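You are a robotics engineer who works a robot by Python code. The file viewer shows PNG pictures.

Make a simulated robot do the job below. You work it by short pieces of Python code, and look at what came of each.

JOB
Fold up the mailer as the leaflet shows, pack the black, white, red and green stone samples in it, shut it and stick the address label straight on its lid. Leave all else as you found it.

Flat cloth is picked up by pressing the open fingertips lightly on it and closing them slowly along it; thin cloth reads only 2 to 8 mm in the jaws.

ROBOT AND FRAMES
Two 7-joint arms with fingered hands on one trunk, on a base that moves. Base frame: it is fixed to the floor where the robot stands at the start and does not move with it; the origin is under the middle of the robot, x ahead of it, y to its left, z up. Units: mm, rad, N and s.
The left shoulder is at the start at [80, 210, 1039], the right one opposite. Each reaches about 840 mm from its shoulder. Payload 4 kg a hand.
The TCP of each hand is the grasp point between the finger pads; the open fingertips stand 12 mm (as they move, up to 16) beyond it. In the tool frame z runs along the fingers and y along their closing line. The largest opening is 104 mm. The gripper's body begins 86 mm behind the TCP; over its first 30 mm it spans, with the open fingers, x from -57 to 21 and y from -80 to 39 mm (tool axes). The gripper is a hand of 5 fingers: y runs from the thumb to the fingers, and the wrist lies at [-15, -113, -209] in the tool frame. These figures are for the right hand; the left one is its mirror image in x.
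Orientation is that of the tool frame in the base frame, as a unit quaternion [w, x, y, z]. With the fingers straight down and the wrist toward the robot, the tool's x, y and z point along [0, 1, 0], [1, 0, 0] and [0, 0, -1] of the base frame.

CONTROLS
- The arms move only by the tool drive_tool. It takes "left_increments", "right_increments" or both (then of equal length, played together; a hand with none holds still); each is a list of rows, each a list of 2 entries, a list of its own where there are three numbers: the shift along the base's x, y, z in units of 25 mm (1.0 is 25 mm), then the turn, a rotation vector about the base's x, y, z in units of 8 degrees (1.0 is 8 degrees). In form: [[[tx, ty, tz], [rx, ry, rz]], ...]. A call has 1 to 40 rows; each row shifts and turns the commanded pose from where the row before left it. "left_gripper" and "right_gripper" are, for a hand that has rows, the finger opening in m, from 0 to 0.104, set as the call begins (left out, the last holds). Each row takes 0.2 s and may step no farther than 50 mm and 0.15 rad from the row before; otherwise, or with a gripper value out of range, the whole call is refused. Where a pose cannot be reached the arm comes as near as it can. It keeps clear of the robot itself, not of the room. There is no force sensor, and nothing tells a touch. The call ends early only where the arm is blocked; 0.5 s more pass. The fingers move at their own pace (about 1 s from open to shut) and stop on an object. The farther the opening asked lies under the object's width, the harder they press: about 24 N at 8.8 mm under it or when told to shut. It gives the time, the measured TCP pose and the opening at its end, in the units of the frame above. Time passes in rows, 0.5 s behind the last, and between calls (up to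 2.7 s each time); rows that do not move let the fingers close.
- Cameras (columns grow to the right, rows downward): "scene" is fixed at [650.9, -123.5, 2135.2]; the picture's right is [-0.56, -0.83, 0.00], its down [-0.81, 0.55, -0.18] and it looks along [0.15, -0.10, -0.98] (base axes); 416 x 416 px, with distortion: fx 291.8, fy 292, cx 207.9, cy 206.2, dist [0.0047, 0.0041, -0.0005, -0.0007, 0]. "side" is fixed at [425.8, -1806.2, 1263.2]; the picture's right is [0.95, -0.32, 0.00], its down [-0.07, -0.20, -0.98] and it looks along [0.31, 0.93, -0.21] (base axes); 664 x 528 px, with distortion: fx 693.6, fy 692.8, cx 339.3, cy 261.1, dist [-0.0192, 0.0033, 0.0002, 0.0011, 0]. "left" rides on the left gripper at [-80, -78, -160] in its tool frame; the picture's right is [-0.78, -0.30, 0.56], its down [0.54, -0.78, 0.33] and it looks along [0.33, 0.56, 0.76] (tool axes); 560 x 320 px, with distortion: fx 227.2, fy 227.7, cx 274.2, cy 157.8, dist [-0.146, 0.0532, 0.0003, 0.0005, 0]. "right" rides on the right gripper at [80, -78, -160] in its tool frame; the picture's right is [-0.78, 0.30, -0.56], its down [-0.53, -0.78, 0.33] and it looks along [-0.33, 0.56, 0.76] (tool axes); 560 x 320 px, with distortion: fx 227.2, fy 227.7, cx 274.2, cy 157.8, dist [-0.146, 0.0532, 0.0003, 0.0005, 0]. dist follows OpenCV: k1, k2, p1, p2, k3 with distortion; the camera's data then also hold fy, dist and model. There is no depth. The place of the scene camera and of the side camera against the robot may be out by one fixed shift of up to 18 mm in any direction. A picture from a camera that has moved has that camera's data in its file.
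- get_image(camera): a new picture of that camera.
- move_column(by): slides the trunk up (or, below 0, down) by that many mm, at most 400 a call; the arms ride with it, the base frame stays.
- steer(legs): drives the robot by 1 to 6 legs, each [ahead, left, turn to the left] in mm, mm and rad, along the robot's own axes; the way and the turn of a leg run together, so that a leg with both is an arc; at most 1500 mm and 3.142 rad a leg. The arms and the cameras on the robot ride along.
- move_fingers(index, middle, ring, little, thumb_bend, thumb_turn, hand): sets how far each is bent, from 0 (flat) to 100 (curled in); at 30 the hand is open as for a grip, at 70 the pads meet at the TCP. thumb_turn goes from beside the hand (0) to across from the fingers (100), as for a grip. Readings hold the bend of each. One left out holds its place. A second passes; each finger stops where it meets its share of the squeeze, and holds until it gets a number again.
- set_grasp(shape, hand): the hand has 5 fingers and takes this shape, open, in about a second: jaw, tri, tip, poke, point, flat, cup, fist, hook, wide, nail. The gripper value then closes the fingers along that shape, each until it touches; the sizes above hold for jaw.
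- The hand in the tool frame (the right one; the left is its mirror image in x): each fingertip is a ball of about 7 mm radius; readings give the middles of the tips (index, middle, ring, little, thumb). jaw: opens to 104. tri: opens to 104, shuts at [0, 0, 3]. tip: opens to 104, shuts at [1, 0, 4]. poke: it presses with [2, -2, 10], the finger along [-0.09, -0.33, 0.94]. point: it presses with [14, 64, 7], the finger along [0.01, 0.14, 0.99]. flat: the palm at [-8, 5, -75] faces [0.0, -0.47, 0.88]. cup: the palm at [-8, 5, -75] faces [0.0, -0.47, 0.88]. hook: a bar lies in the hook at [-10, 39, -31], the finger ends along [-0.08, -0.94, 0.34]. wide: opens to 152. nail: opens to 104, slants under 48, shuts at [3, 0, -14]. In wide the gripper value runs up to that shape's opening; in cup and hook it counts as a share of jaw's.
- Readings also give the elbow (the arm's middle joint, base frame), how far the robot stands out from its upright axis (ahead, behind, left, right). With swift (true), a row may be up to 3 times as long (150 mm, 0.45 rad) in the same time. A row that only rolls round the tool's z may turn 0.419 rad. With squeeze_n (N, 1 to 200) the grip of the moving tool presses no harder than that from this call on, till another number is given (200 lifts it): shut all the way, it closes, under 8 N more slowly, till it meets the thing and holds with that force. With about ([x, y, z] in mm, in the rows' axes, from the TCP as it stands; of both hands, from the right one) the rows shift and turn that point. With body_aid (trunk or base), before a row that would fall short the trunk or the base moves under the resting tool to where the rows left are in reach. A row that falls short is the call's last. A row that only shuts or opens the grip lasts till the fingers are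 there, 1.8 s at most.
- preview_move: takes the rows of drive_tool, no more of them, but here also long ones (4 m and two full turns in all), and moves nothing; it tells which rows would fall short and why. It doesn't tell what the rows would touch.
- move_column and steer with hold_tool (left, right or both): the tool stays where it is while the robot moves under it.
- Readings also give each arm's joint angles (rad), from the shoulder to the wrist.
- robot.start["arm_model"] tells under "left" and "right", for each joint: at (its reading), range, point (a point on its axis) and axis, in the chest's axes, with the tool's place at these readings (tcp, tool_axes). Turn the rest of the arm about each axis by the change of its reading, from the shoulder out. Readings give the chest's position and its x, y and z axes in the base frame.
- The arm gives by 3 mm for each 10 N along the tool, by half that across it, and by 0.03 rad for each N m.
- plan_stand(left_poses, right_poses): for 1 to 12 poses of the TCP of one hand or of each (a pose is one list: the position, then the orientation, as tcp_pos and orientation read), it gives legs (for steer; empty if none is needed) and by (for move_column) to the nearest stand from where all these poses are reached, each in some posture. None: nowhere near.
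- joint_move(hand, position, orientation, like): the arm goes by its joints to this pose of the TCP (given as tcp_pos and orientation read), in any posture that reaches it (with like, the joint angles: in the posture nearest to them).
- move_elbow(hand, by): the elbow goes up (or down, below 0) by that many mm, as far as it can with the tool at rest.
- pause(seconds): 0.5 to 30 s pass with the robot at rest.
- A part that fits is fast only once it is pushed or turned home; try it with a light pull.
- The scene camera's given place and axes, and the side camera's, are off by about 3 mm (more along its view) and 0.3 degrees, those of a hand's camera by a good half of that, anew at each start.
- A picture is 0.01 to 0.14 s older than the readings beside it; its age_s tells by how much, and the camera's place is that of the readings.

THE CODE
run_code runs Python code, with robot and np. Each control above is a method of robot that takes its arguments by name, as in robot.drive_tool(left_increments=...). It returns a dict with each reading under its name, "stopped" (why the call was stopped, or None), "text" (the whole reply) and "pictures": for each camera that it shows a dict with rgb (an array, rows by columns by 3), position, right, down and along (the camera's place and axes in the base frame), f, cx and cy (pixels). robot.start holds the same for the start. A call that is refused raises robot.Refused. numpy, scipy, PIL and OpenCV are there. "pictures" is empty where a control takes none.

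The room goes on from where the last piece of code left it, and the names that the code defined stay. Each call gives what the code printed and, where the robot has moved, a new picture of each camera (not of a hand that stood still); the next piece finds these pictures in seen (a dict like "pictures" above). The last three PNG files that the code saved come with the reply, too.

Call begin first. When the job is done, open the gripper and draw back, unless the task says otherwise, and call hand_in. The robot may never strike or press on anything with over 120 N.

Request:
begin()

```text
The code runs in /workdir/runs/start0.
clock: 0.0
left_tcp_pos: [520.2, 289.2, 1127.5]
left_orientation: [0.0, 0.707, 0.707, -0.002]
left_grip_width: 103.9
left_shape: jaw
left_bend: [30.0, 30.0, 30.0, 30.0, 30.0, 97.0]
left_fingertips: [[-6.1, 58.4, 3.3], [11.8, 59.5, 4.0], [27.9, 60.1, 0.1], [43.6, 56.7, -18.8], [0.3, -58.9, 1.8]]
left_joint angles: [0.738, 1.773, -0.569, 1.319, 1.117, -2.014, 0.377]
left_elbow: [291.8, 415.3, 1082.6]
right_tcp_pos: [541.8, -237.6, 1143.8]
right_orientation: [0.0, 0.707, 0.707, -0.001]
right_grip_width: 103.7
right_shape: jaw
right_bend: [30.0, 30.0, 30.0, 30.0, 30.0, 97.0]
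right_fingertips: [[5.8, 57.9, 3.7], [-10.5, 58.4, 4.3], [-27.6, 59.5, 0.0], [-43.4, 57.5, -19.1], [0.1, -59.2, 2.1]]
right_joint angles: [-0.398, 1.887, 0.702, 1.222, -1.042, -2.016, -0.613]
right_elbow: [343.7, -85.6, 1119.4]
trunk travel left (down, up): [-414.0, 426.0]
robot x, y, heading: [2.8, 0.6, 0.005]
stands out: [618.0, 270.0, 492.0, 301.0]
chest position: [4.1, 0.7, 1039.0]
chest axes: [[1.0, 0.0, -0.003], [0.0, 1.0, -0.0008], [0.003, 0.0008, 1.0]]
at 0 s; pictures: scene, right, left, side
```

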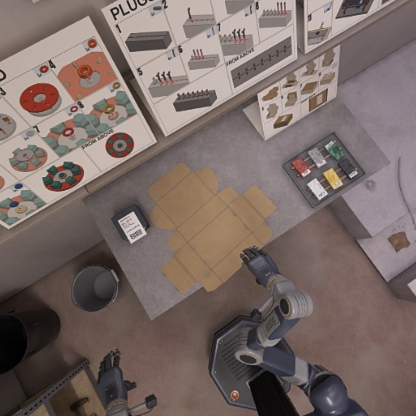

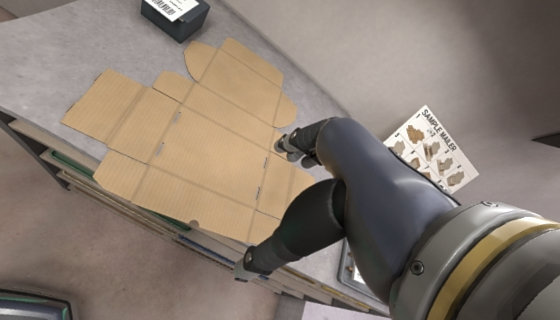

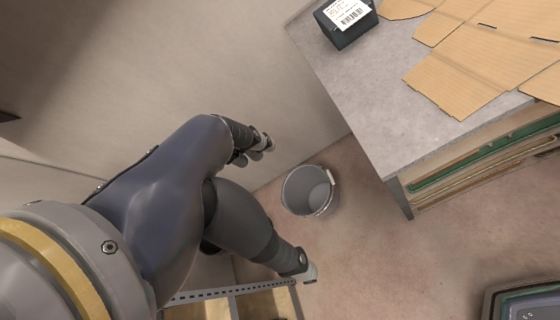

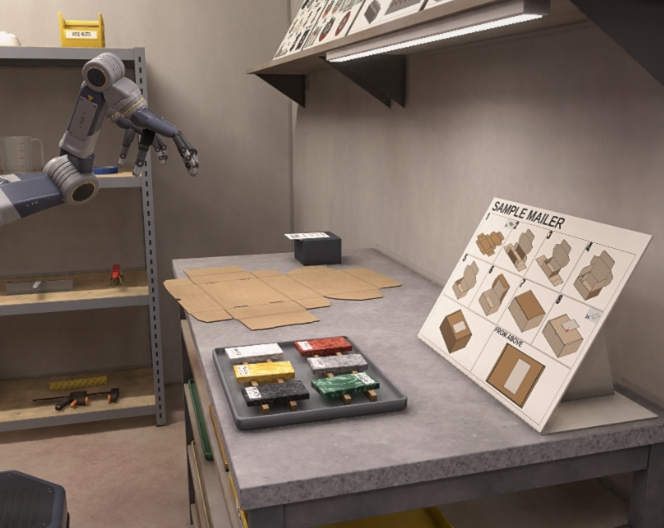

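```python
import numpy as np, cv2, json
from PIL import Image
st=robot.start
print(st.keys())
for k,v in st['pictures'].items():
    print(k,{a:(b if a!='rgb' else b.shape) for a,b in v.items()})
print(st['arm_model'])
def save(name,img,box=None,s=3):
    if box is not None:
        x0,y0,x1,y1=box; img=img[y0:y1,x0:x1]
    img=cv2.resize(img,None,fx=s,fy=s,interpolation=cv2.INTER_CUBIC)
    Image.fromarray(img).save(name)
save('a.png',st['pictures']['side']['rgb'],(400,180,664,450),4)
save('b.png',st['pictures']['scene']['rgb'],(70,30,400,330),3)
save('c.png',st['pictures']['side']['rgb'],(150,210,430,440),4)
```

```text
dict_keys(['stopped', 'text', 'clock', 'left_tcp_pos', 'left_orientation', 'left_grip_width', 'left_shape', 'left_bend', 'left_fingertips', 'left_joint angles', 'left_elbow', 'right_tcp_pos', 'right_orientation', 'right_grip_width', 'right_shape', 'right_bend', 'right_fingertips', 'right_joint angles', 'right_elbow', 'trunk travel left (down, up)', 'robot x, y, heading', 'stands out', 'chest position', 'chest axes', 'pictures', 'arm_model'])
scene {'position': array([ 650.9, -123.5, 2135.2]), 'right': array([-0.5628, -0.8266,  0.    ]), 'down': array([-0.8127,  0.5533, -0.1826]), 'along': array([ 0.1509, -0.1027, -0.9832]), 'f': 291.8, 'cx': 207.9, 'cy': 206.2, 'fy': 292.0, 'dist': array([ 0.0047,  0.0041, -0.0005, -0.0007,  0.    ]), 'model': 'radial', 'age_s': 0.018, 'rgb': (416, 416, 3)}
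right {'position': array([ 463.6, -155.7, 1304.3]), 'right': array([ 0.2972, -0.7756,  0.5569]), 'down': array([-0.7777, -0.5351, -0.3302]), 'along': array([ 0.554 , -0.3349, -0.7622]), 'f': 227.2, 'cx': 274.2, 'cy': 157.8, 'fy': 227.7, 'dist': array([-0.146 ,  0.0532,  0.0003,  0.0005,  0.    ]), 'model': 'radial', 'age_s': 0.043, 'rgb': (320, 560, 3)}
left {'position': array([ 443. ,  209.4, 1287.1]), 'right': array([-0.2967, -0.7768, -0.5553]), 'down': array([-0.7773,  0.5344, -0.3322]), 'along': array([ 0.5548,  0.3331, -0.7624]), 'f': 227.2, 'cx': 274.2, 'cy': 157.8, 'fy': 227.7, 'dist': array([-0.146 ,  0.0532,  0.0003,  0.0005,  0.    ]), 'model': 'radial', 'age_s': 0.036, 'rgb': (320, 560, 3)}
side {'position': array([  425.8, -1806.2,  1263.2]), 'right': array([ 0.9491, -0.315 ,  0.    ]), 'down': array([-0.0676, -0.2038, -0.9767]), 'along': array([ 0.3077,  0.9269, -0.2147]), 'f': 693.6, 'cx': 339.3, 'cy': 261.1, 'fy': 692.8, 'dist': array([-0.0192,  0.0033,  0.0002,  0.0011,  0.    ]), 'model': 'radial', 'age_s': 0.044, 'rgb': (528, 664, 3)}
{'left': {'at': [0.73758, 1.77273, -0.5688, 1.31912, 1.11666, -2.01463, 0.37717], 'range': [[-1.8675, 1.8675], [-1.15192, 2.16421], [-2.56563, 2.56563], [0.03491, 2.56563], [-2.86234, 2.86234], [-2.00713, 2.00713], [-3.00197, 3.00197]], 'point': [[76.6, 209.1, 70.5], [76.9, 209.2, 0.5], [142.0, 268.4, 18.8], [289.5, 417.0, 45.0], [315.8, 369.8, 126.8], [398.9, 301.9, 300.3], [441.3, 301.8, 244.6]], 'axis': [[-0.003, -0.0008, 1.0], [0.6725, -0.7401, 0.0014], [-0.7244, -0.6587, -0.2034], [0.6482, -0.5504, -0.5262], [-0.4077, 0.3329, -0.8503], [-0.2936, -0.9295, -0.2231], [-0.6059, 0.0004, 0.7956]], 'slides': [False, False, False, False, False, False, False], 'tcp': [513.4, 286.8, 91.6], 'tool_axes': [[0.0007, 1.0, 0.0], [1.0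, -0.0007, 0.0051], [0.0051, 0.0, -1.0]]}, 'right': {'at': [-0.39811, 1.88705, 0.70162, 1.22103, -1.04214, -2.01516, -0.61261], 'range': [[-1.8675, 1.8675], [-1.15192, 2.16421], [-2.56563, 2.56563], [0.03491, 2.56563], [-2.86234, 2.86234], [-2.00713, 2.00713], [-3.00197, 3.00197]], 'point': [[76.6, -210.9, 70.2], [76.9, -210.8, 0.2], [155.6, -177.7, 28.4], [338.8, -86.6, 79.8], [354.0, -148.2, 154.6], [420.7, -254.2, 315.6], [463.1, -254.2, 259.9]], 'axis': [[0.003, 0.0008, -1.0], [0.3877, -0.9218, 0.0004], [0.8752, 0.3682, 0.3139], [0.4829, -0.6258, -0.6125], [0.3272, -0.5198, 0.7891], [-0.4577, -0.8178, -0.3489], [0.6058, 0.0004, -0.7956]], 'slides': [False, False, False, False, False, False, False], 'tcp': [535.3, -239.1, 107.0], 'tool_axes': [[0.0002, 1.0, 0.0006], [1.0, -0.0002, 0.005], [0.005, 0.0006, -1.0]]}}
at 0 s; pictures: a.png, b.png, c.png
```

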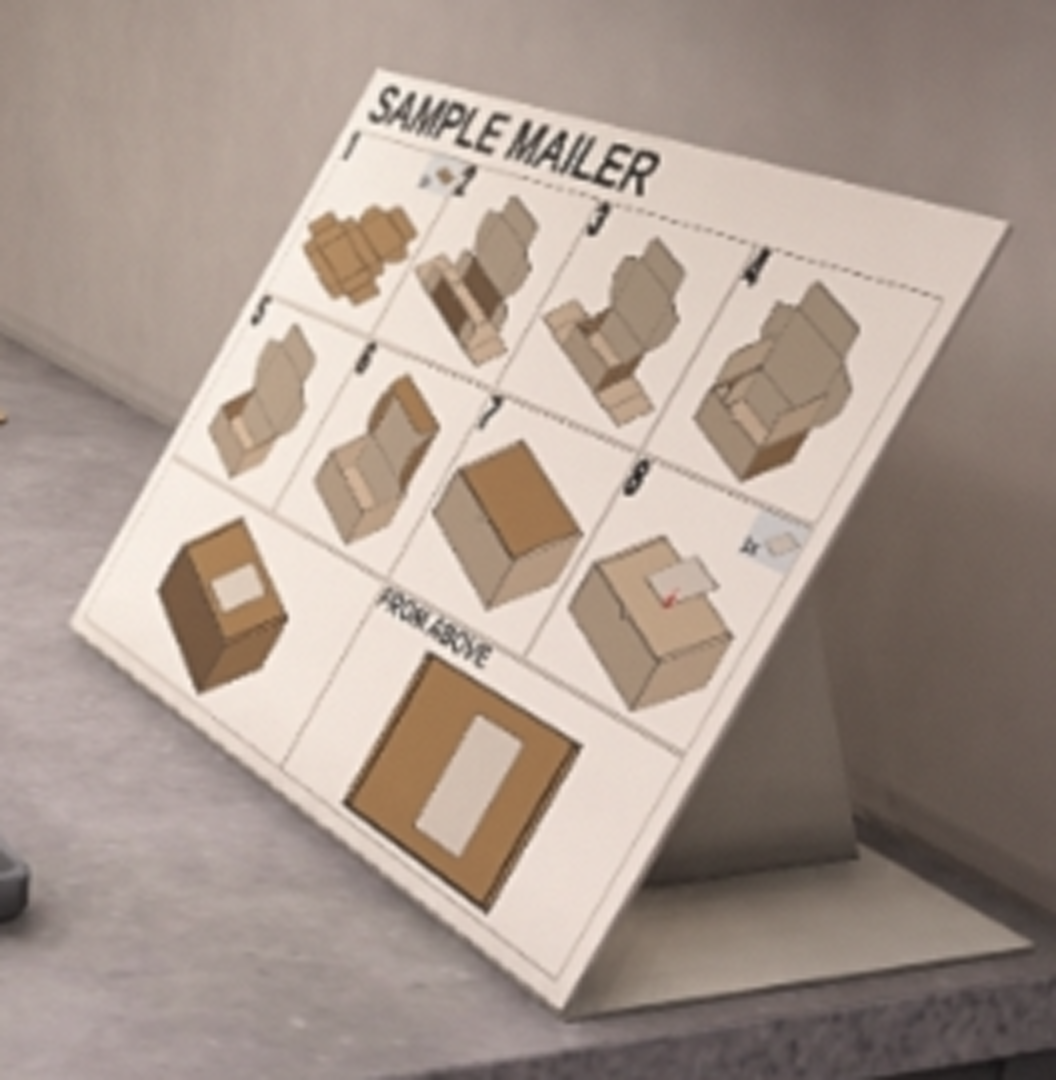

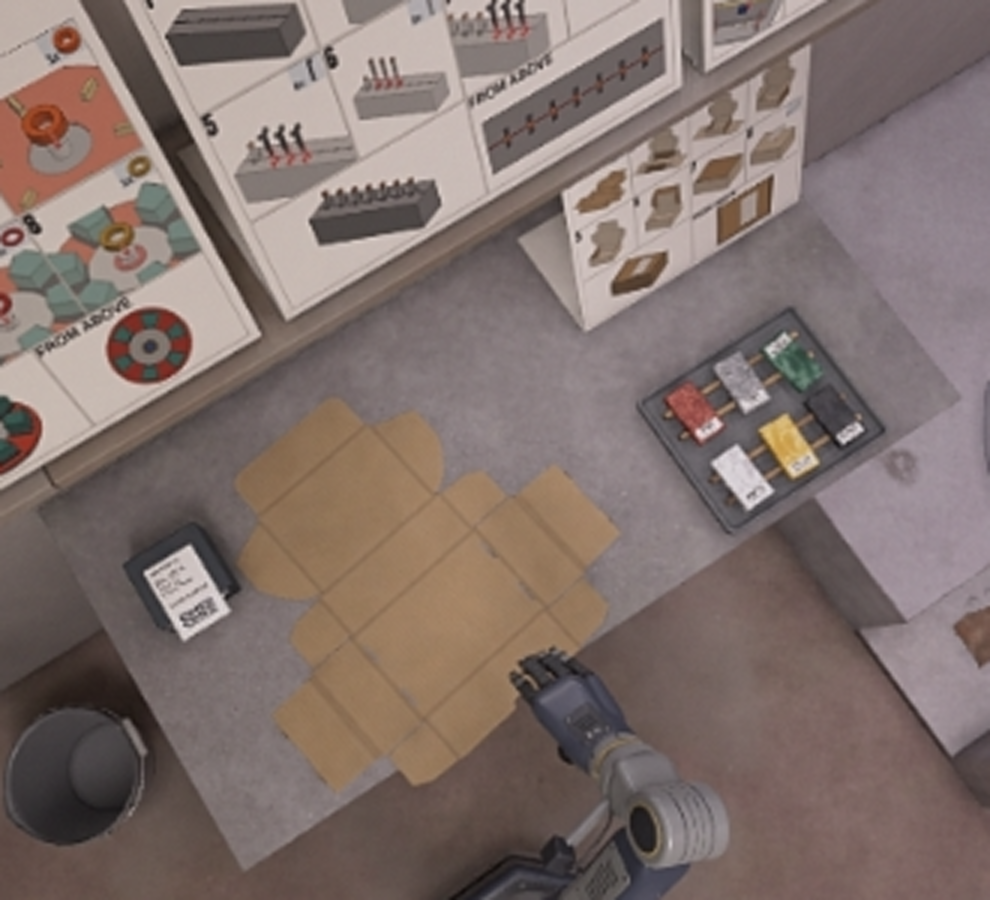

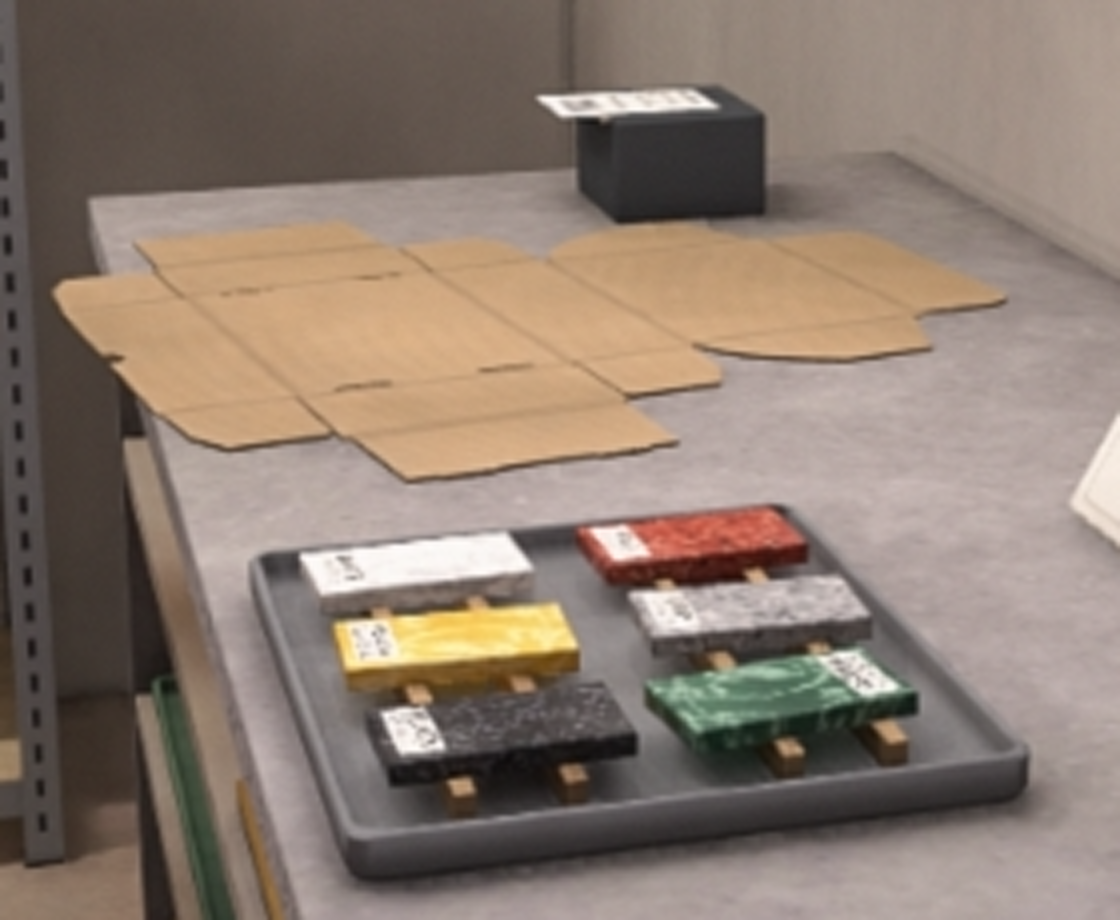

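```python
from scipy.spatial.transform import Rotation as Rot
np.set_printoptions(precision=1,suppress=True,linewidth=160)
def KD(c):
    return np.array([[c['f'],0,c['cx']],[0,c['fy'],c['cy']],[0,0,1.]]),np.array(c['dist'],float)
def camR(c): return np.array([c['right'],c['down'],c['along']],float)
def ray(c,uv):
    K,D=KD(c)
    p=cv2.undistortPointsIter(np.array([[uv]],float),K,D,None,None,(cv2.TERM_CRITERIA_COUNT|cv2.TERM_CRITERIA_EPS,100,1e-9))[0,0]
    d=camR(c).T@np.array([p[0],p[1],1.]); return np.array(c['position'],float),d/np.linalg.norm(d)
def proj(c,P):
    P=np.atleast_2d(np.array(P,float)); K,D=KD(c)
    Q=(P-np.array(c['position']))@camR(c).T
    x=Q[:,0]/Q[:,2]; y=Q[:,1]/Q[:,2]; r2=x*x+y*y
    k1,k2,p1,p2,k3=D
    f=1+k1*r2+k2*r2*r2+k3*r2**3
    xd=x*f+2*p1*x*y+p2*(r2+2*x*x); yd=y*f+p1*(r2+2*y*y)+2*p2*x*y
    uv=np.c_[K[0,0]*xd+K[0,2],K[1,1]*yd+K[1,2]]
    uv[Q[:,2]<=1]=-1e4
    return uv
def onz(c,uv,z):
    o,d=ray(c,uv); return o+d*(z-o[2])/d[2]
def tri(*obs):
    A=np.zeros((3,3));b=np.zeros(3);rs=[]
    for c,uv in obs:
        o,d=ray(c,uv);M=np.eye(3)-np.outer(d,d);A+=M;b+=M@o;rs.append((o,M))
    P=np.linalg.solve(A,b)
    return P,[round(float(np.linalg.norm(M@(P-o))),1) for o,M in rs]
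P0=st['pictures']
def ortho(c,z,x0,x1,y0,y1,s=2,grid=50):
    # top view: up=+x, left=+y
    xs=x1-np.arange(int((x1-x0)*s))/s; ys=y1-np.arange(int((y1-y0)*s))/s
    X,Y=np.meshgrid(xs,ys,indexing='ij')
    uv=proj(c,np.c_[X.ravel(),Y.ravel(),np.full(X.size,z)]).astype(np.float32)
    im=cv2.remap(c['rgb'],uv[:,0].reshape(X.shape),uv[:,1].reshape(X.shape),cv2.INTER_CUBIC)
    im=im.copy()
    if grid:
        for x in np.arange(np.ceil(x0/grid)*grid,x1,grid):
            r=int(round((x1-x)*s)); cv2.line(im,(0,r),(12,r),(0,255,255),1); cv2.putText(im,str(int(x)),(14,r+4),0,0.4,(0,255,255),1)
            for y in np.arange(np.ceil(y0/grid)*grid,y1,grid):
                cv2.circle(im,(int(round((y1-y)*s)),r),1,(0,0,255),-1)
        for y in np.arange(np.ceil(y0/grid)*grid,y1,grid):
            q=int(round((y1-y)*s)); cv2.line(im,(q,0),(q,12),(0,255,255),1); cv2.putText(im,str(int(y)),(q-14,24),0,0.4,(0,255,255),1)
    return im
def sv(n,im): Image.fromarray(im).save(n)
sc=lambda u,v:(70+(u+.5)/3-.5,30+(v+.5)/3-.5)
sd=lambda u,v:(150+(u+.5)/4-.5,210+(v+.5)/4-.5)
print(tri((P0['scene'],sc(245,870)),(P0['side'],sd(88,198))))
print(tri((P0['scene'],sc(38,511)),(P0['side'],sd(895,152))))
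print(tri((P0['scene'],sc(960,398)),(P0['side'],(240,487))))
print(tri((P0['scene'],sc(620,527)),(P0['side'],sd(408,481))))
print(tri((P0['scene'],sc(555,465)),(P0['side'],sd(678,440))))
print(tri((P0['scene'],sc(337,793)),(P0['side'],sd(134,242)),(P0['right'],(62,122)),(P0['left'],(460,121))))
print(tri((P0['right'],(62,122)),(P0['left'],(460,121))))
print(tri((P0['right'],(108,69)),(P0['left'],(402,78))))
```

```text
(array([582.4, 211.6, 837.3]), [0.2, 0.2])
(array([1199.3,  195.3,  834.3]), [4.0, 4.0])
(array([  545.7, -1076.7,   833.1]), [0.3, 0.3])
(array([ 675.7, -516.4,  838.5]), [3.3, 3.3])
(array([ 814.9, -493.4,  838.2]), [2.8, 2.8])
(array([599.1,  44.7, 843.4]), [3.2, 3.2, 2.3, 3.5])
(array([599.1,  43.6, 849.5]), [0.1, 0.1])
(array([739.3,  62. , 853.4]), [1.6, 1.6])
at 0 s; pictures: none, as the robot has not moved
```

```python
sv('a.png',ortho(P0['scene'],840,480,1230,-1100,250,1))
sv('b.png',ortho(P0['right'],843,500,1150,-560,150,1.5))
sv('c.png',ortho(P0['side'],840,500,1150,-560,150,1.5))
```

```text
at 0 s; pictures: a.png, b.png, c.png
```

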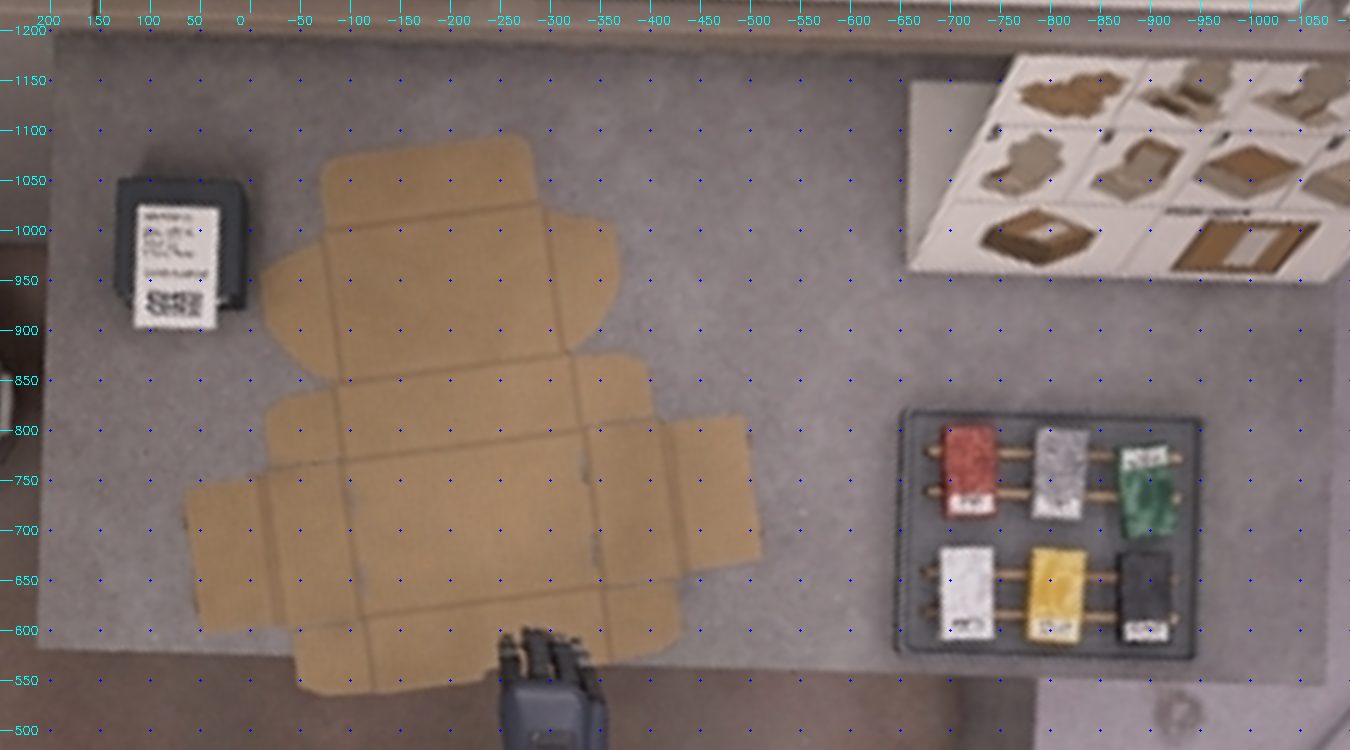

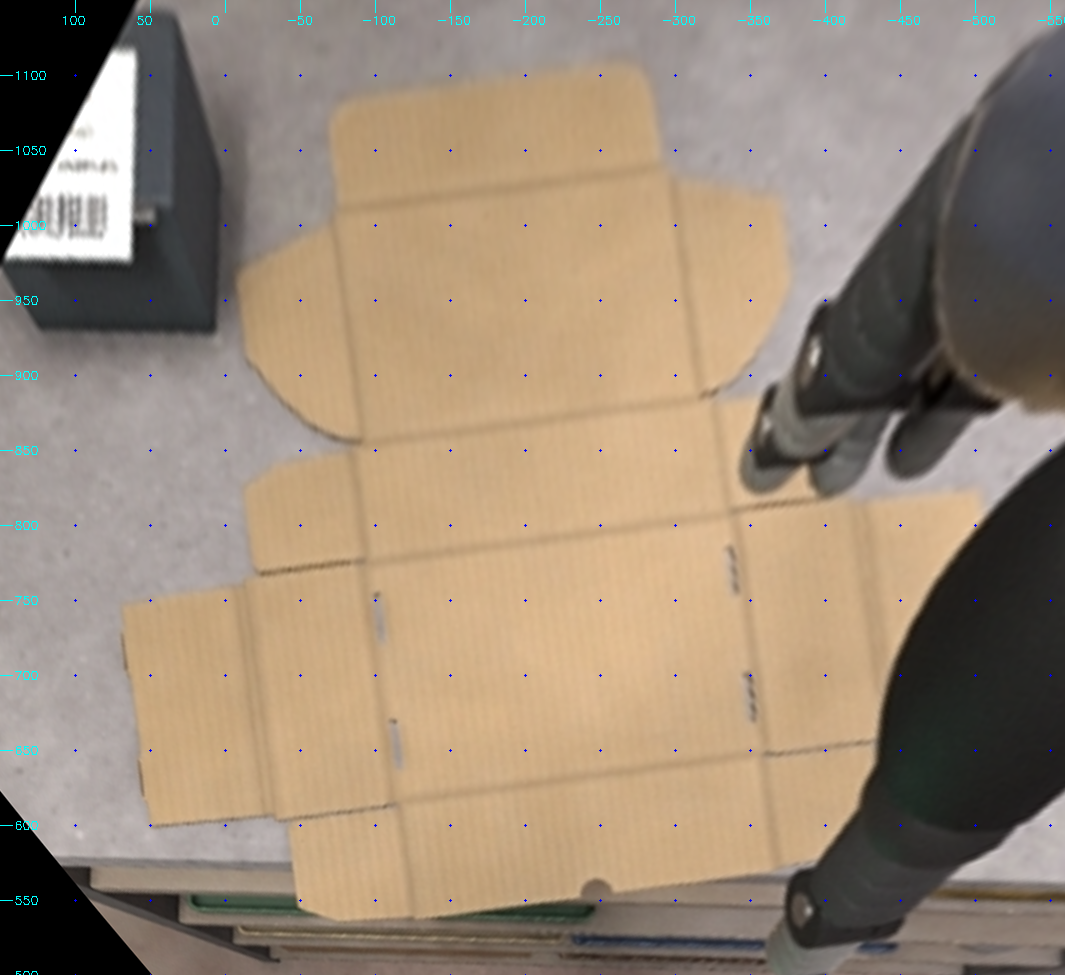

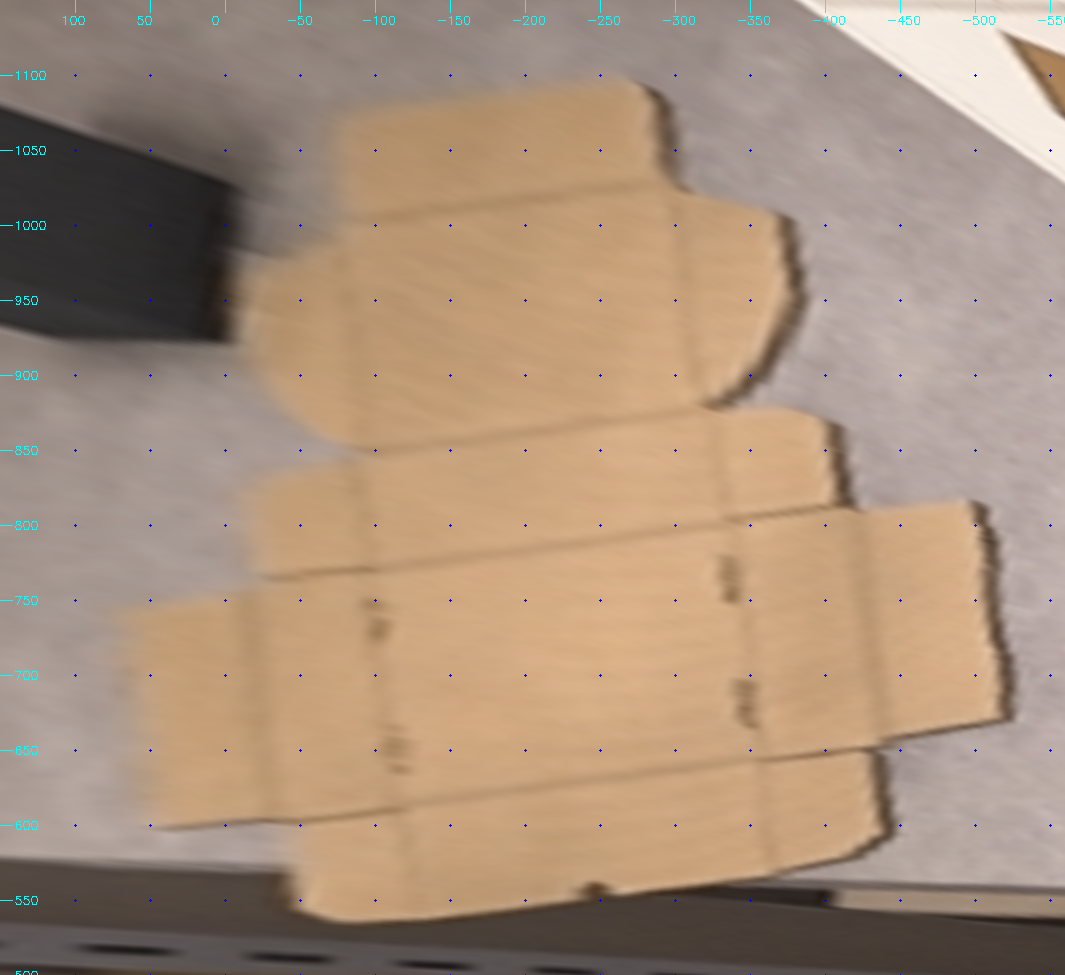

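```python
S=dict(st)  # last readings
def upd(r):
    global S
    for k,v in r.items():
        if k not in('pictures',): S[k]=v
    if r.get('stopped'): print('STOPPED:',r['stopped'])
    return r
def q2R(q): return Rot.from_quat([q[1],q[2],q[3],q[0]]).as_matrix()
def R2q(R):
    q=Rot.from_matrix(R).as_quat(); return [float(q[3]),float(q[0]),float(q[1]),float(q[2])]
def pose(h): return np.array(S[h+'_tcp_pos'],float),q2R(S[h+'_orientation'])
RD=np.array([[0,1,0],[1,0,0],[0,0,-1.]]).T
def rx(a): return Rot.from_euler('x',a,degrees=True).as_matrix()
def ry(a): return Rot.from_euler('y',a,degrees=True).as_matrix()
def rz(a): return Rot.from_euler('z',a,degrees=True).as_matrix()
def rows_for(p0,R0,wps,step=30,astep=7.5):
    rows=[]
    for w in wps:
        p,R=np.array(w[0],float),w[1]
        rv=Rot.from_matrix(R@R0.T).as_rotvec(degrees=True)
        n=w[2] if len(w)>2 else max(1,int(np.ceil(max(np.linalg.norm(p-p0)/step,np.linalg.norm(rv)/astep))))
        for i in range(n): rows.append([[float(x) for x in (p-p0)/n/25],[float(x) for x in rv/n/8]])
        p0,R0=p,R
    return rows
def pr(h=None):
    for k in ([h] if h else ['left','right']):
        p,R=pose(k); print(k,'tcp',p,'z',np.round(R[:,2],2).tolist(),'y',np.round(R[:,1],2).tolist(),'w',S[k+'_grip_width'],'elb',S[k+'_elbow'],'q',np.round(S[k+'_joint angles'],2).tolist())
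    print('t',S['clock'])
CAM={'right':(np.array([80,-78,-160.]),np.array([[-0.78,0.30,-0.56],[-0.53,-0.78,0.33],[-0.33,0.56,0.76]])),
     'left':(np.array([-80,-78,-160.]),np.array([[-0.78,-0.30,0.56],[0.54,-0.78,0.33],[0.33,0.56,0.76]]))}
for h in CAM:
    p,R=pose(h); c=P0[h]; CAM[h]=(R.T@(c['position']-p),camR(c)@R); print(h,CAM[h][0],np.round(CAM[h][1],3).tolist())
# leaflet corners
lf=lambda u,v:(400+(u+.5)/4-.5,180+(v+.5)/4-.5)
BL=tri((P0['scene'],sc(587,331)),(P0['side'],lf(72,626))); BR=tri((P0['scene'],sc(801,198)),(P0['side'],lf(565,1012)))
print(BL,BR)
src=np.float32([lf(376,68),lf(1009,221),lf(565,1012),lf(72,626)])
H=cv2.getPerspectiveTransform(src,np.float32([[0,0],[1300,0],[1300,950],[0,950]]))
sv('a.png',cv2.warpPerspective(P0['side']['rgb'],H,(1300,950),flags=cv2.INTER_CUBIC))
save('b.png',P0['scene']['rgb'],None,2.5)
```

```text
right [  81.7  -78.4 -160.5] [[-0.776, 0.296, -0.556], [-0.535, -0.777, 0.332], [-0.334, 0.555, 0.762]]
left [ -80.3  -77.7 -159.2] [[-0.775, -0.295, 0.558], [0.535, -0.776, 0.333], [0.335, 0.557, 0.76]]
(array([ 960.8, -661.3,  840.7]), [1.7, 1.7]) (array([  948.8, -1081.2,   840.8]), [0.9, 0.9])
at 0 s; pictures: a.png, b.png
```

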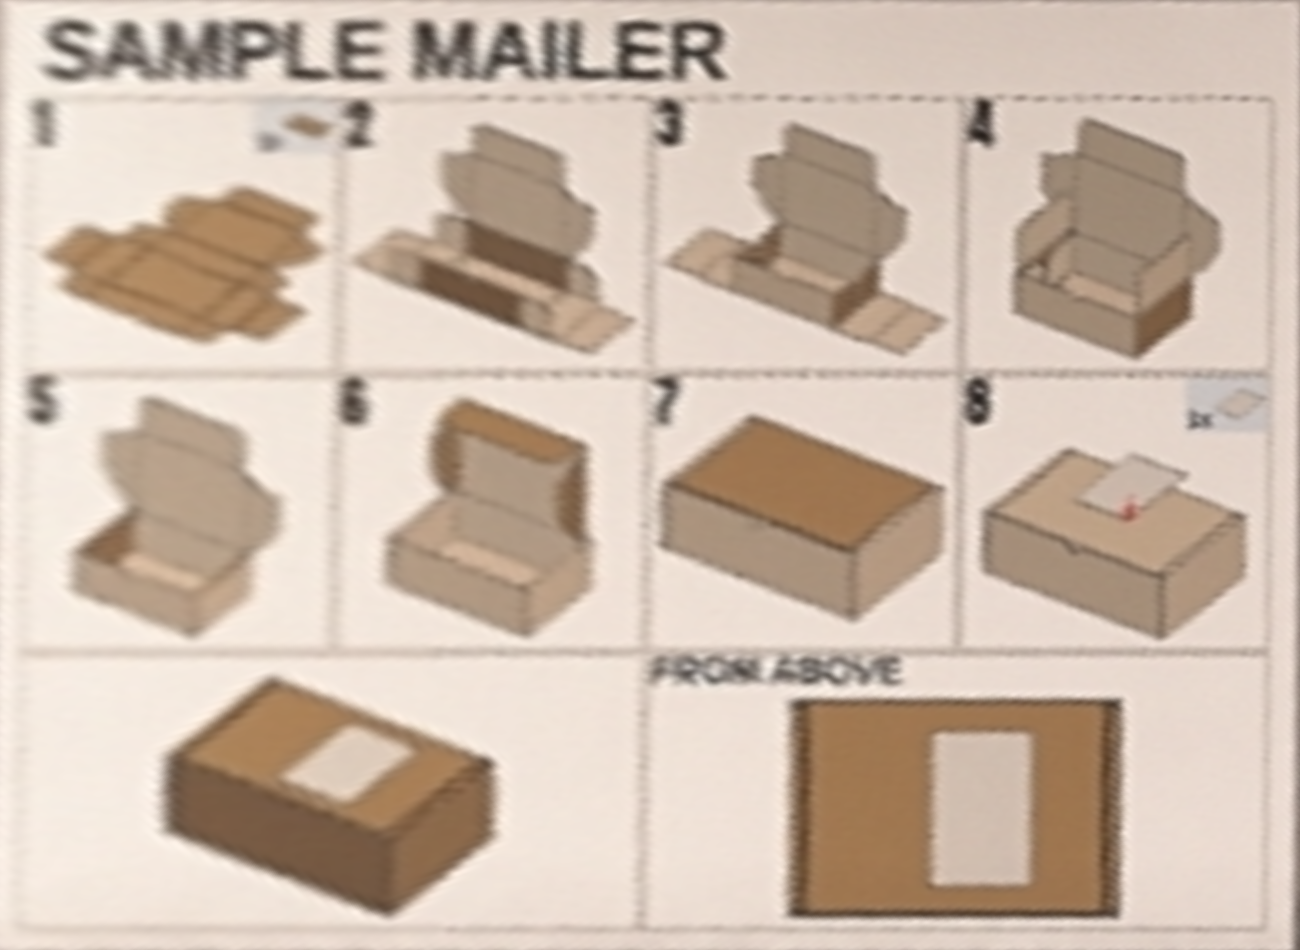

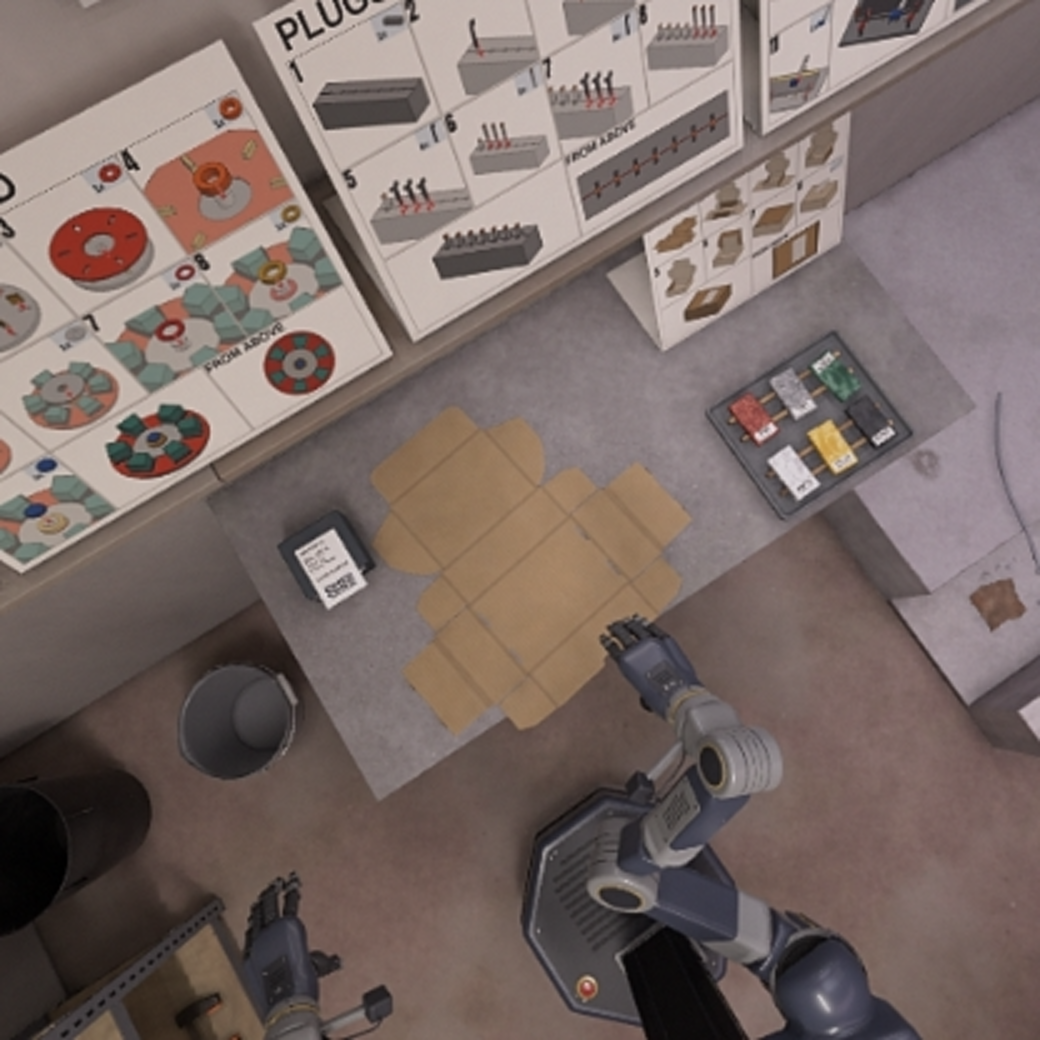

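```python
import time
upd(robot.move_column(by=150))
r=upd(robot.steer(legs=[[120,-230,0]]))
print(r['text'])
```

```text
clock: 4.9
left_tcp_pos: [639.7, 58.3, 1277.2]
left_orientation: [0.0, 0.707, 0.707, -0.002]
left_grip_width: 103.9
left_shape: jaw
left_bend: [30.0, 30.0, 30.0, 30.0, 30.0, 97.0]
left_fingertips: [[-6.1, 58.4, 3.3], [11.8, 59.5, 4.0], [27.9, 60.1, 0.1], [43.6, 56.7, -18.8], [0.3, -58.9, 1.8]]
left_joint angles: [0.737, 1.777, -0.569, 1.314, 1.119, -2.016, 0.377]
left_elbow: [413.1, 186.5, 1232.1]
right_tcp_pos: [662.5, -468.6, 1293.0]
right_orientation: [0.0, 0.707, 0.707, -0.001]
right_grip_width: 103.7
right_shape: jaw
right_bend: [30.0, 30.0, 30.0, 30.0, 30.0, 97.0]
right_fingertips: [[5.8, 57.9, 3.7], [-10.5, 58.4, 4.3], [-27.6, 59.5, 0.0], [-43.4, 57.5, -19.1], [0.1, -59.2, 2.1]]
right_joint angles: [-0.398, 1.892, 0.703, 1.215, -1.047, -2.016, -0.613]
right_elbow: [460.3, -318.1, 1265.8]
trunk travel left (down, up): [-563.0, 277.0]
robot x, y, heading: [116.5, -227.5, 0.002]
stands out: [619.0, 270.0, 492.0, 301.0]
chest position: [122.9, -229.7, 1188.5]
chest axes: [[1.0, 0.0001, -0.0031], [-0.0001, 1.0, -0.0006], [0.0031, 0.0006, 1.0]]
at 5 s; pictures: scene, right, left, side
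```

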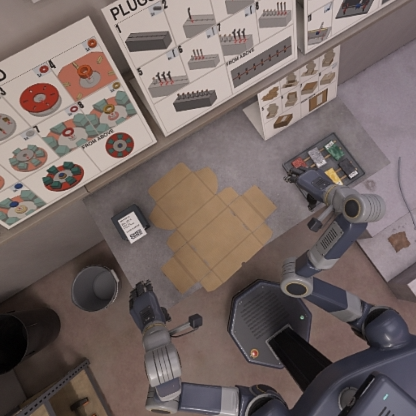

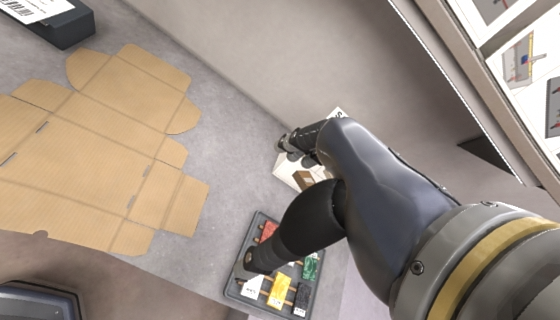

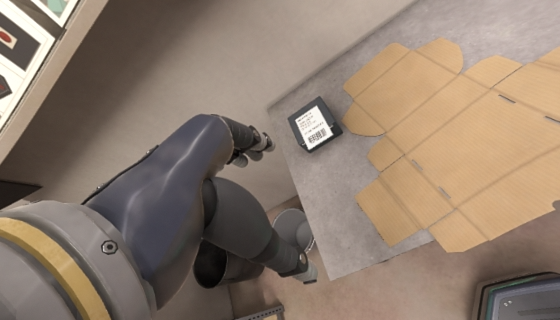

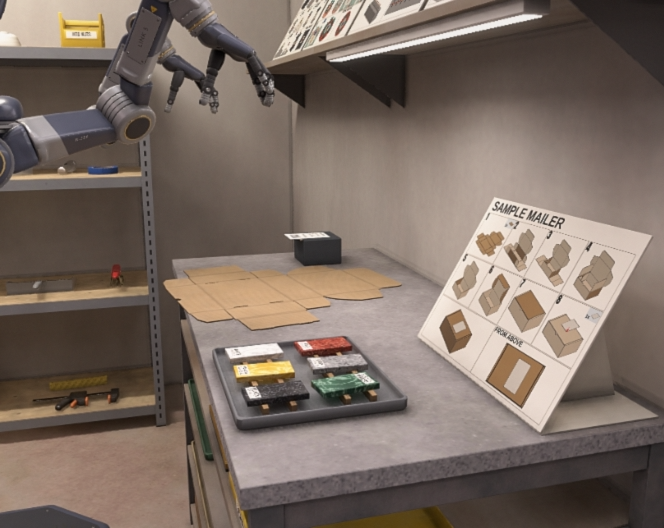

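```python
CMD={}
def sync(h=None):
    for k in ([h] if h else ['left','right']): CMD[k]=pose(k)
sync()
LAST={}
def go(left=None,right=None,step=30,astep=7.5,hold=0,**kw):
    """waypoint lists [(p,R[,n]),...]; commanded pose is tracked in CMD"""
    rows={}
    for h,w in (('left',left),('right',right)):
        if w is not None:
            if isinstance(w,tuple): w=[w]
            rows[h]=rows_for(CMD[h][0],CMD[h][1],w,step,astep)
    n=max(len(v) for v in rows.values())+hold
    for h in rows: rows[h]+= [[[0,0,0],[0,0,0]]]*(n-len(rows[h]))
    r=None
    for i in range(0,n,40):
        a={h+'_increments':rows[h][i:i+40] for h in rows}; a.update(kw)
        r=upd(robot.drive_tool(**a))
        LAST.update(r['pictures'])
        if r['stopped']:
            sync(); return r
        for h in rows:
            p,R=CMD[h]
            for t,w in rows[h][i:i+40]:
                p=p+25*np.array(t); R=Rot.from_rotvec(8*np.array(w),degrees=True).as_matrix()@R
            CMD[h]=(p,R)
    for h in rows:
        p,R=pose(h); e=p-CMD[h][0]; a=np.degrees(np.linalg.norm(Rot.from_matrix(R@CMD[h][1].T).as_rotvec()))
        if np.linalg.norm(e)>1.5 or a>1: print(h,'err',e,round(a,1))
    return r
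def prev(h,wps):
    if isinstance(wps,tuple): wps=[wps]
    rows=rows_for(CMD[h][0],CMD[h][1],wps,60,15)
    r=robot.preview_move(**{h+'_increments':rows}); return r['text']
V1=dict(seen)
print(prev('left',([700,20,1030],RD)))
print(prev('right',([720,-470,1030],RD)))
r=go(left=([700,20,1030],RD),right=([720,-470,1030],RD))
pr(); print(r['text'])
```

```text
every row is in reach
left fingertips at the last pose, as now bent (base frame): [[757.0, 13.0, 1028.0], [758.0, 30.0, 1027.0], [759.0, 47.0, 1031.0], [756.0, 62.0, 1050.0], [640.0, 19.0, 1029.0]]
every row is in reach
right fingertips at the last pose, as now bent (base frame): [[776.0, -464.0, 1028.0], [777.0, -481.0, 1027.0], [777.0, -498.0, 1031.0], [775.0, -513.0, 1050.0], [659.0, -470.0, 1029.0]]
left err [-1.   1.1  0.6] 0.3
right err [-0.9  0.   2.5] 0.1
left tcp [ 699.    21.1 1030.6] z [0.0, 0.0, -1.0] y [1.0, -0.0, 0.0] w 103.9 elb [378.0, 209.6, 1109.4] q [0.85, 1.33, -1.13, 1.6, 0.95, -1.47, 0.57]
right tcp [ 719.1 -470.  1032.5] z [-0.0, -0.0, -1.0] y [1.0, -0.0, -0.0] w 103.6 elb [435.2, -263.1, 1126.3] q [-0.58, 1.38, 1.16, 1.52, -0.87, -1.5, -0.77]
t 7.6
clock: 7.6
left_tcp_pos: [699.0, 21.1, 1030.6]
left_orientation: [-0.001, 0.707, 0.707, 0.002]
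left_grip_width: 103.9
left_shape: jaw
left_bend: [30.0, 30.0, 30.0, 30.0, 30.0, 97.0]
left_fingertips: [[-6.1, 58.4, 3.3], [11.8, 59.5, 4.0], [27.9, 60.1, 0.1], [43.6, 56.7, -18.8], [0.3, -58.9, 1.8]]
left_joint angles: [0.852, 1.33, -1.129, 1.599, 0.946, -1.466, 0.569]
left_elbow: [378.0, 209.6, 1109.4]
right_tcp_pos: [719.1, -470.0, 1032.5]
right_orientation: [0.0, 0.707, 0.707, -0.001]
right_grip_width: 103.6
right_shape: jaw
right_bend: [30.0, 30.0, 30.0, 30.0, 30.0, 97.0]
right_fingertips: [[5.8, 57.9, 3.7], [-10.5, 58.4, 4.3], [-27.6, 59.5, 0.0], [-43.4, 57.5, -19.1], [0.1, -59.2, 2.1]]
right_joint angles: [-0.579, 1.381, 1.164, 1.515, -0.869, -1.503, -0.773]
right_elbow: [435.2, -263.1, 1126.3]
left joints allow a turn about the tool's z of: [2.094, -2.269]
right joints allow a turn about the tool's z of: [2.094, -1.92]
trunk travel left (down, up): [-563.0, 277.0]
robot x, y, heading: [116.4, -227.4, 0.002]
stands out: [676.0, 270.0, 517.0, 304.0]
chest position: [122.6, -229.3, 1190.8]
chest axes: [[1.0, 0.0003, -0.0032], [-0.0003, 1.0, -0.0009], [0.0032, 0.0009, 1.0]]
at 8 s; pictures: scene, right, left, side
```

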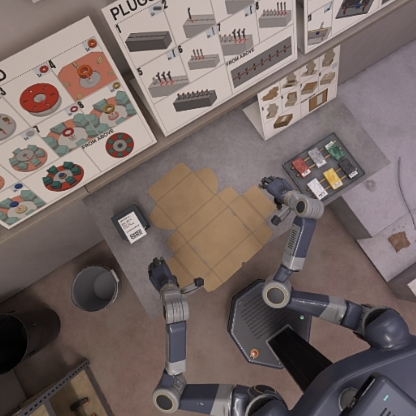

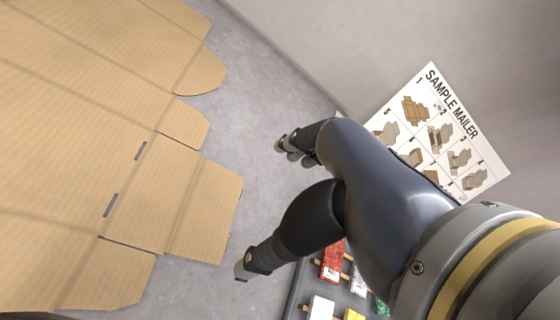

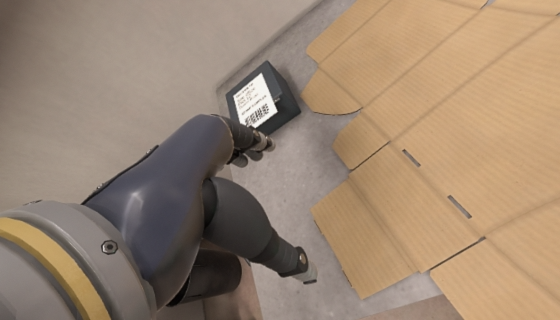

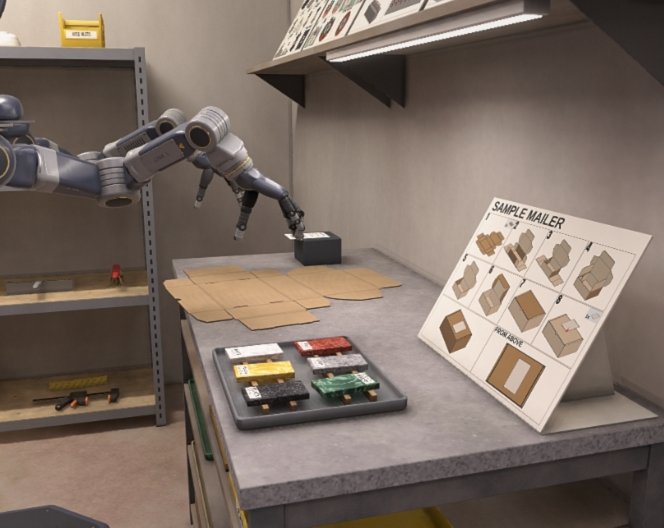

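```python
V2=dict(seen)
def gray(im): return cv2.cvtColor(im,cv2.COLOR_RGB2GRAY).astype(np.float32)
def hp(im): g=gray(im); return cv2.GaussianBlur(g,(0,0),1.5)-cv2.GaussianBlur(g,(0,0),8)
def shift(a,b,m=30):
    res=cv2.matchTemplate(hp(a),hp(b)[m:-m,m:-m],cv2.TM_CCOEFF_NORMED); _,mx,_,loc=cv2.minMaxLoc(res); return round(mx,2),(-(loc[1]-m)/2,-(loc[0]-m)/2)
for z in (835,840,845,850):
    box=(600,860,-160,-10)
    a=ortho(V2['left'],z,*box,2,0)
    print(z,'L2 vs R0',shift(a,ortho(P0['right'],z,*box,2,0)),'L1',shift(a,ortho(V1['left'],z,*box,2,0)),'scene',shift(a,ortho(P0['scene'],z,*box,2,0)),'side',shift(a,ortho(P0['side'],z,*box,2,0)))
    box=(630,900,-440,-290)
    a=ortho(V2['right'],z,*box,2,0)
    print(z,'R2 vs R1',shift(a,ortho(V1['right'],z,*box,2,0)),'scene',shift(a,ortho(P0['scene'],z,*box,2,0)),'side',shift(a,ortho(P0['side'],z,*box,2,0)))
save('a.png',V2['left']['rgb'],(260,0,560,320),3.5)
save('b.png',V2['right']['rgb'],(0,0,300,320),3.5)
```

```text
835 L2 vs R0 (0.64, (-2.0, -6.0)) L1 (0.77, (2.0, 1.0)) scene (0.3, (9.5, -6.0)) side (0.27, (2.0, 0.0))
835 R2 vs R1 (0.62, (1.5, -1.0)) scene (0.33, (10.0, -2.0)) side (0.25, (6.0, -15.0))
840 L2 vs R0 (0.68, (-0.5, -5.0)) L1 (0.78, (1.5, 1.0)) scene (0.32, (7.5, -5.5)) side (0.39, (6.0, -4.5))
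840 R2 vs R1 (0.69, (0.5, -1.5)) scene (0.36, (9.0, -3.5)) side (0.33, (8.0, 0.5))
845 L2 vs R0 (0.7, (0.5, -4.0)) L1 (0.79, (1.0, 0.5)) scene (0.34, (6.0, -5.0)) side (0.38, (8.0, 15.0))
845 R2 vs R1 (0.75, (0.5, -1.5)) scene (0.39, (7.0, -5.0)) side (0.41, (10.0, 15.0))
850 L2 vs R0 (0.72, (1.5, -2.5)) L1 (0.79, (1.0, 0.5)) scene (0.37, (4.0, -4.0)) side (0.23, (12.0, 15.0))
850 R2 vs R1 (0.78, (0.0, -2.0)) scene (0.45, (4.5, -6.5)) side (0.22, (14.5, 14.0))
at 8 s; pictures: a.png, b.png
```

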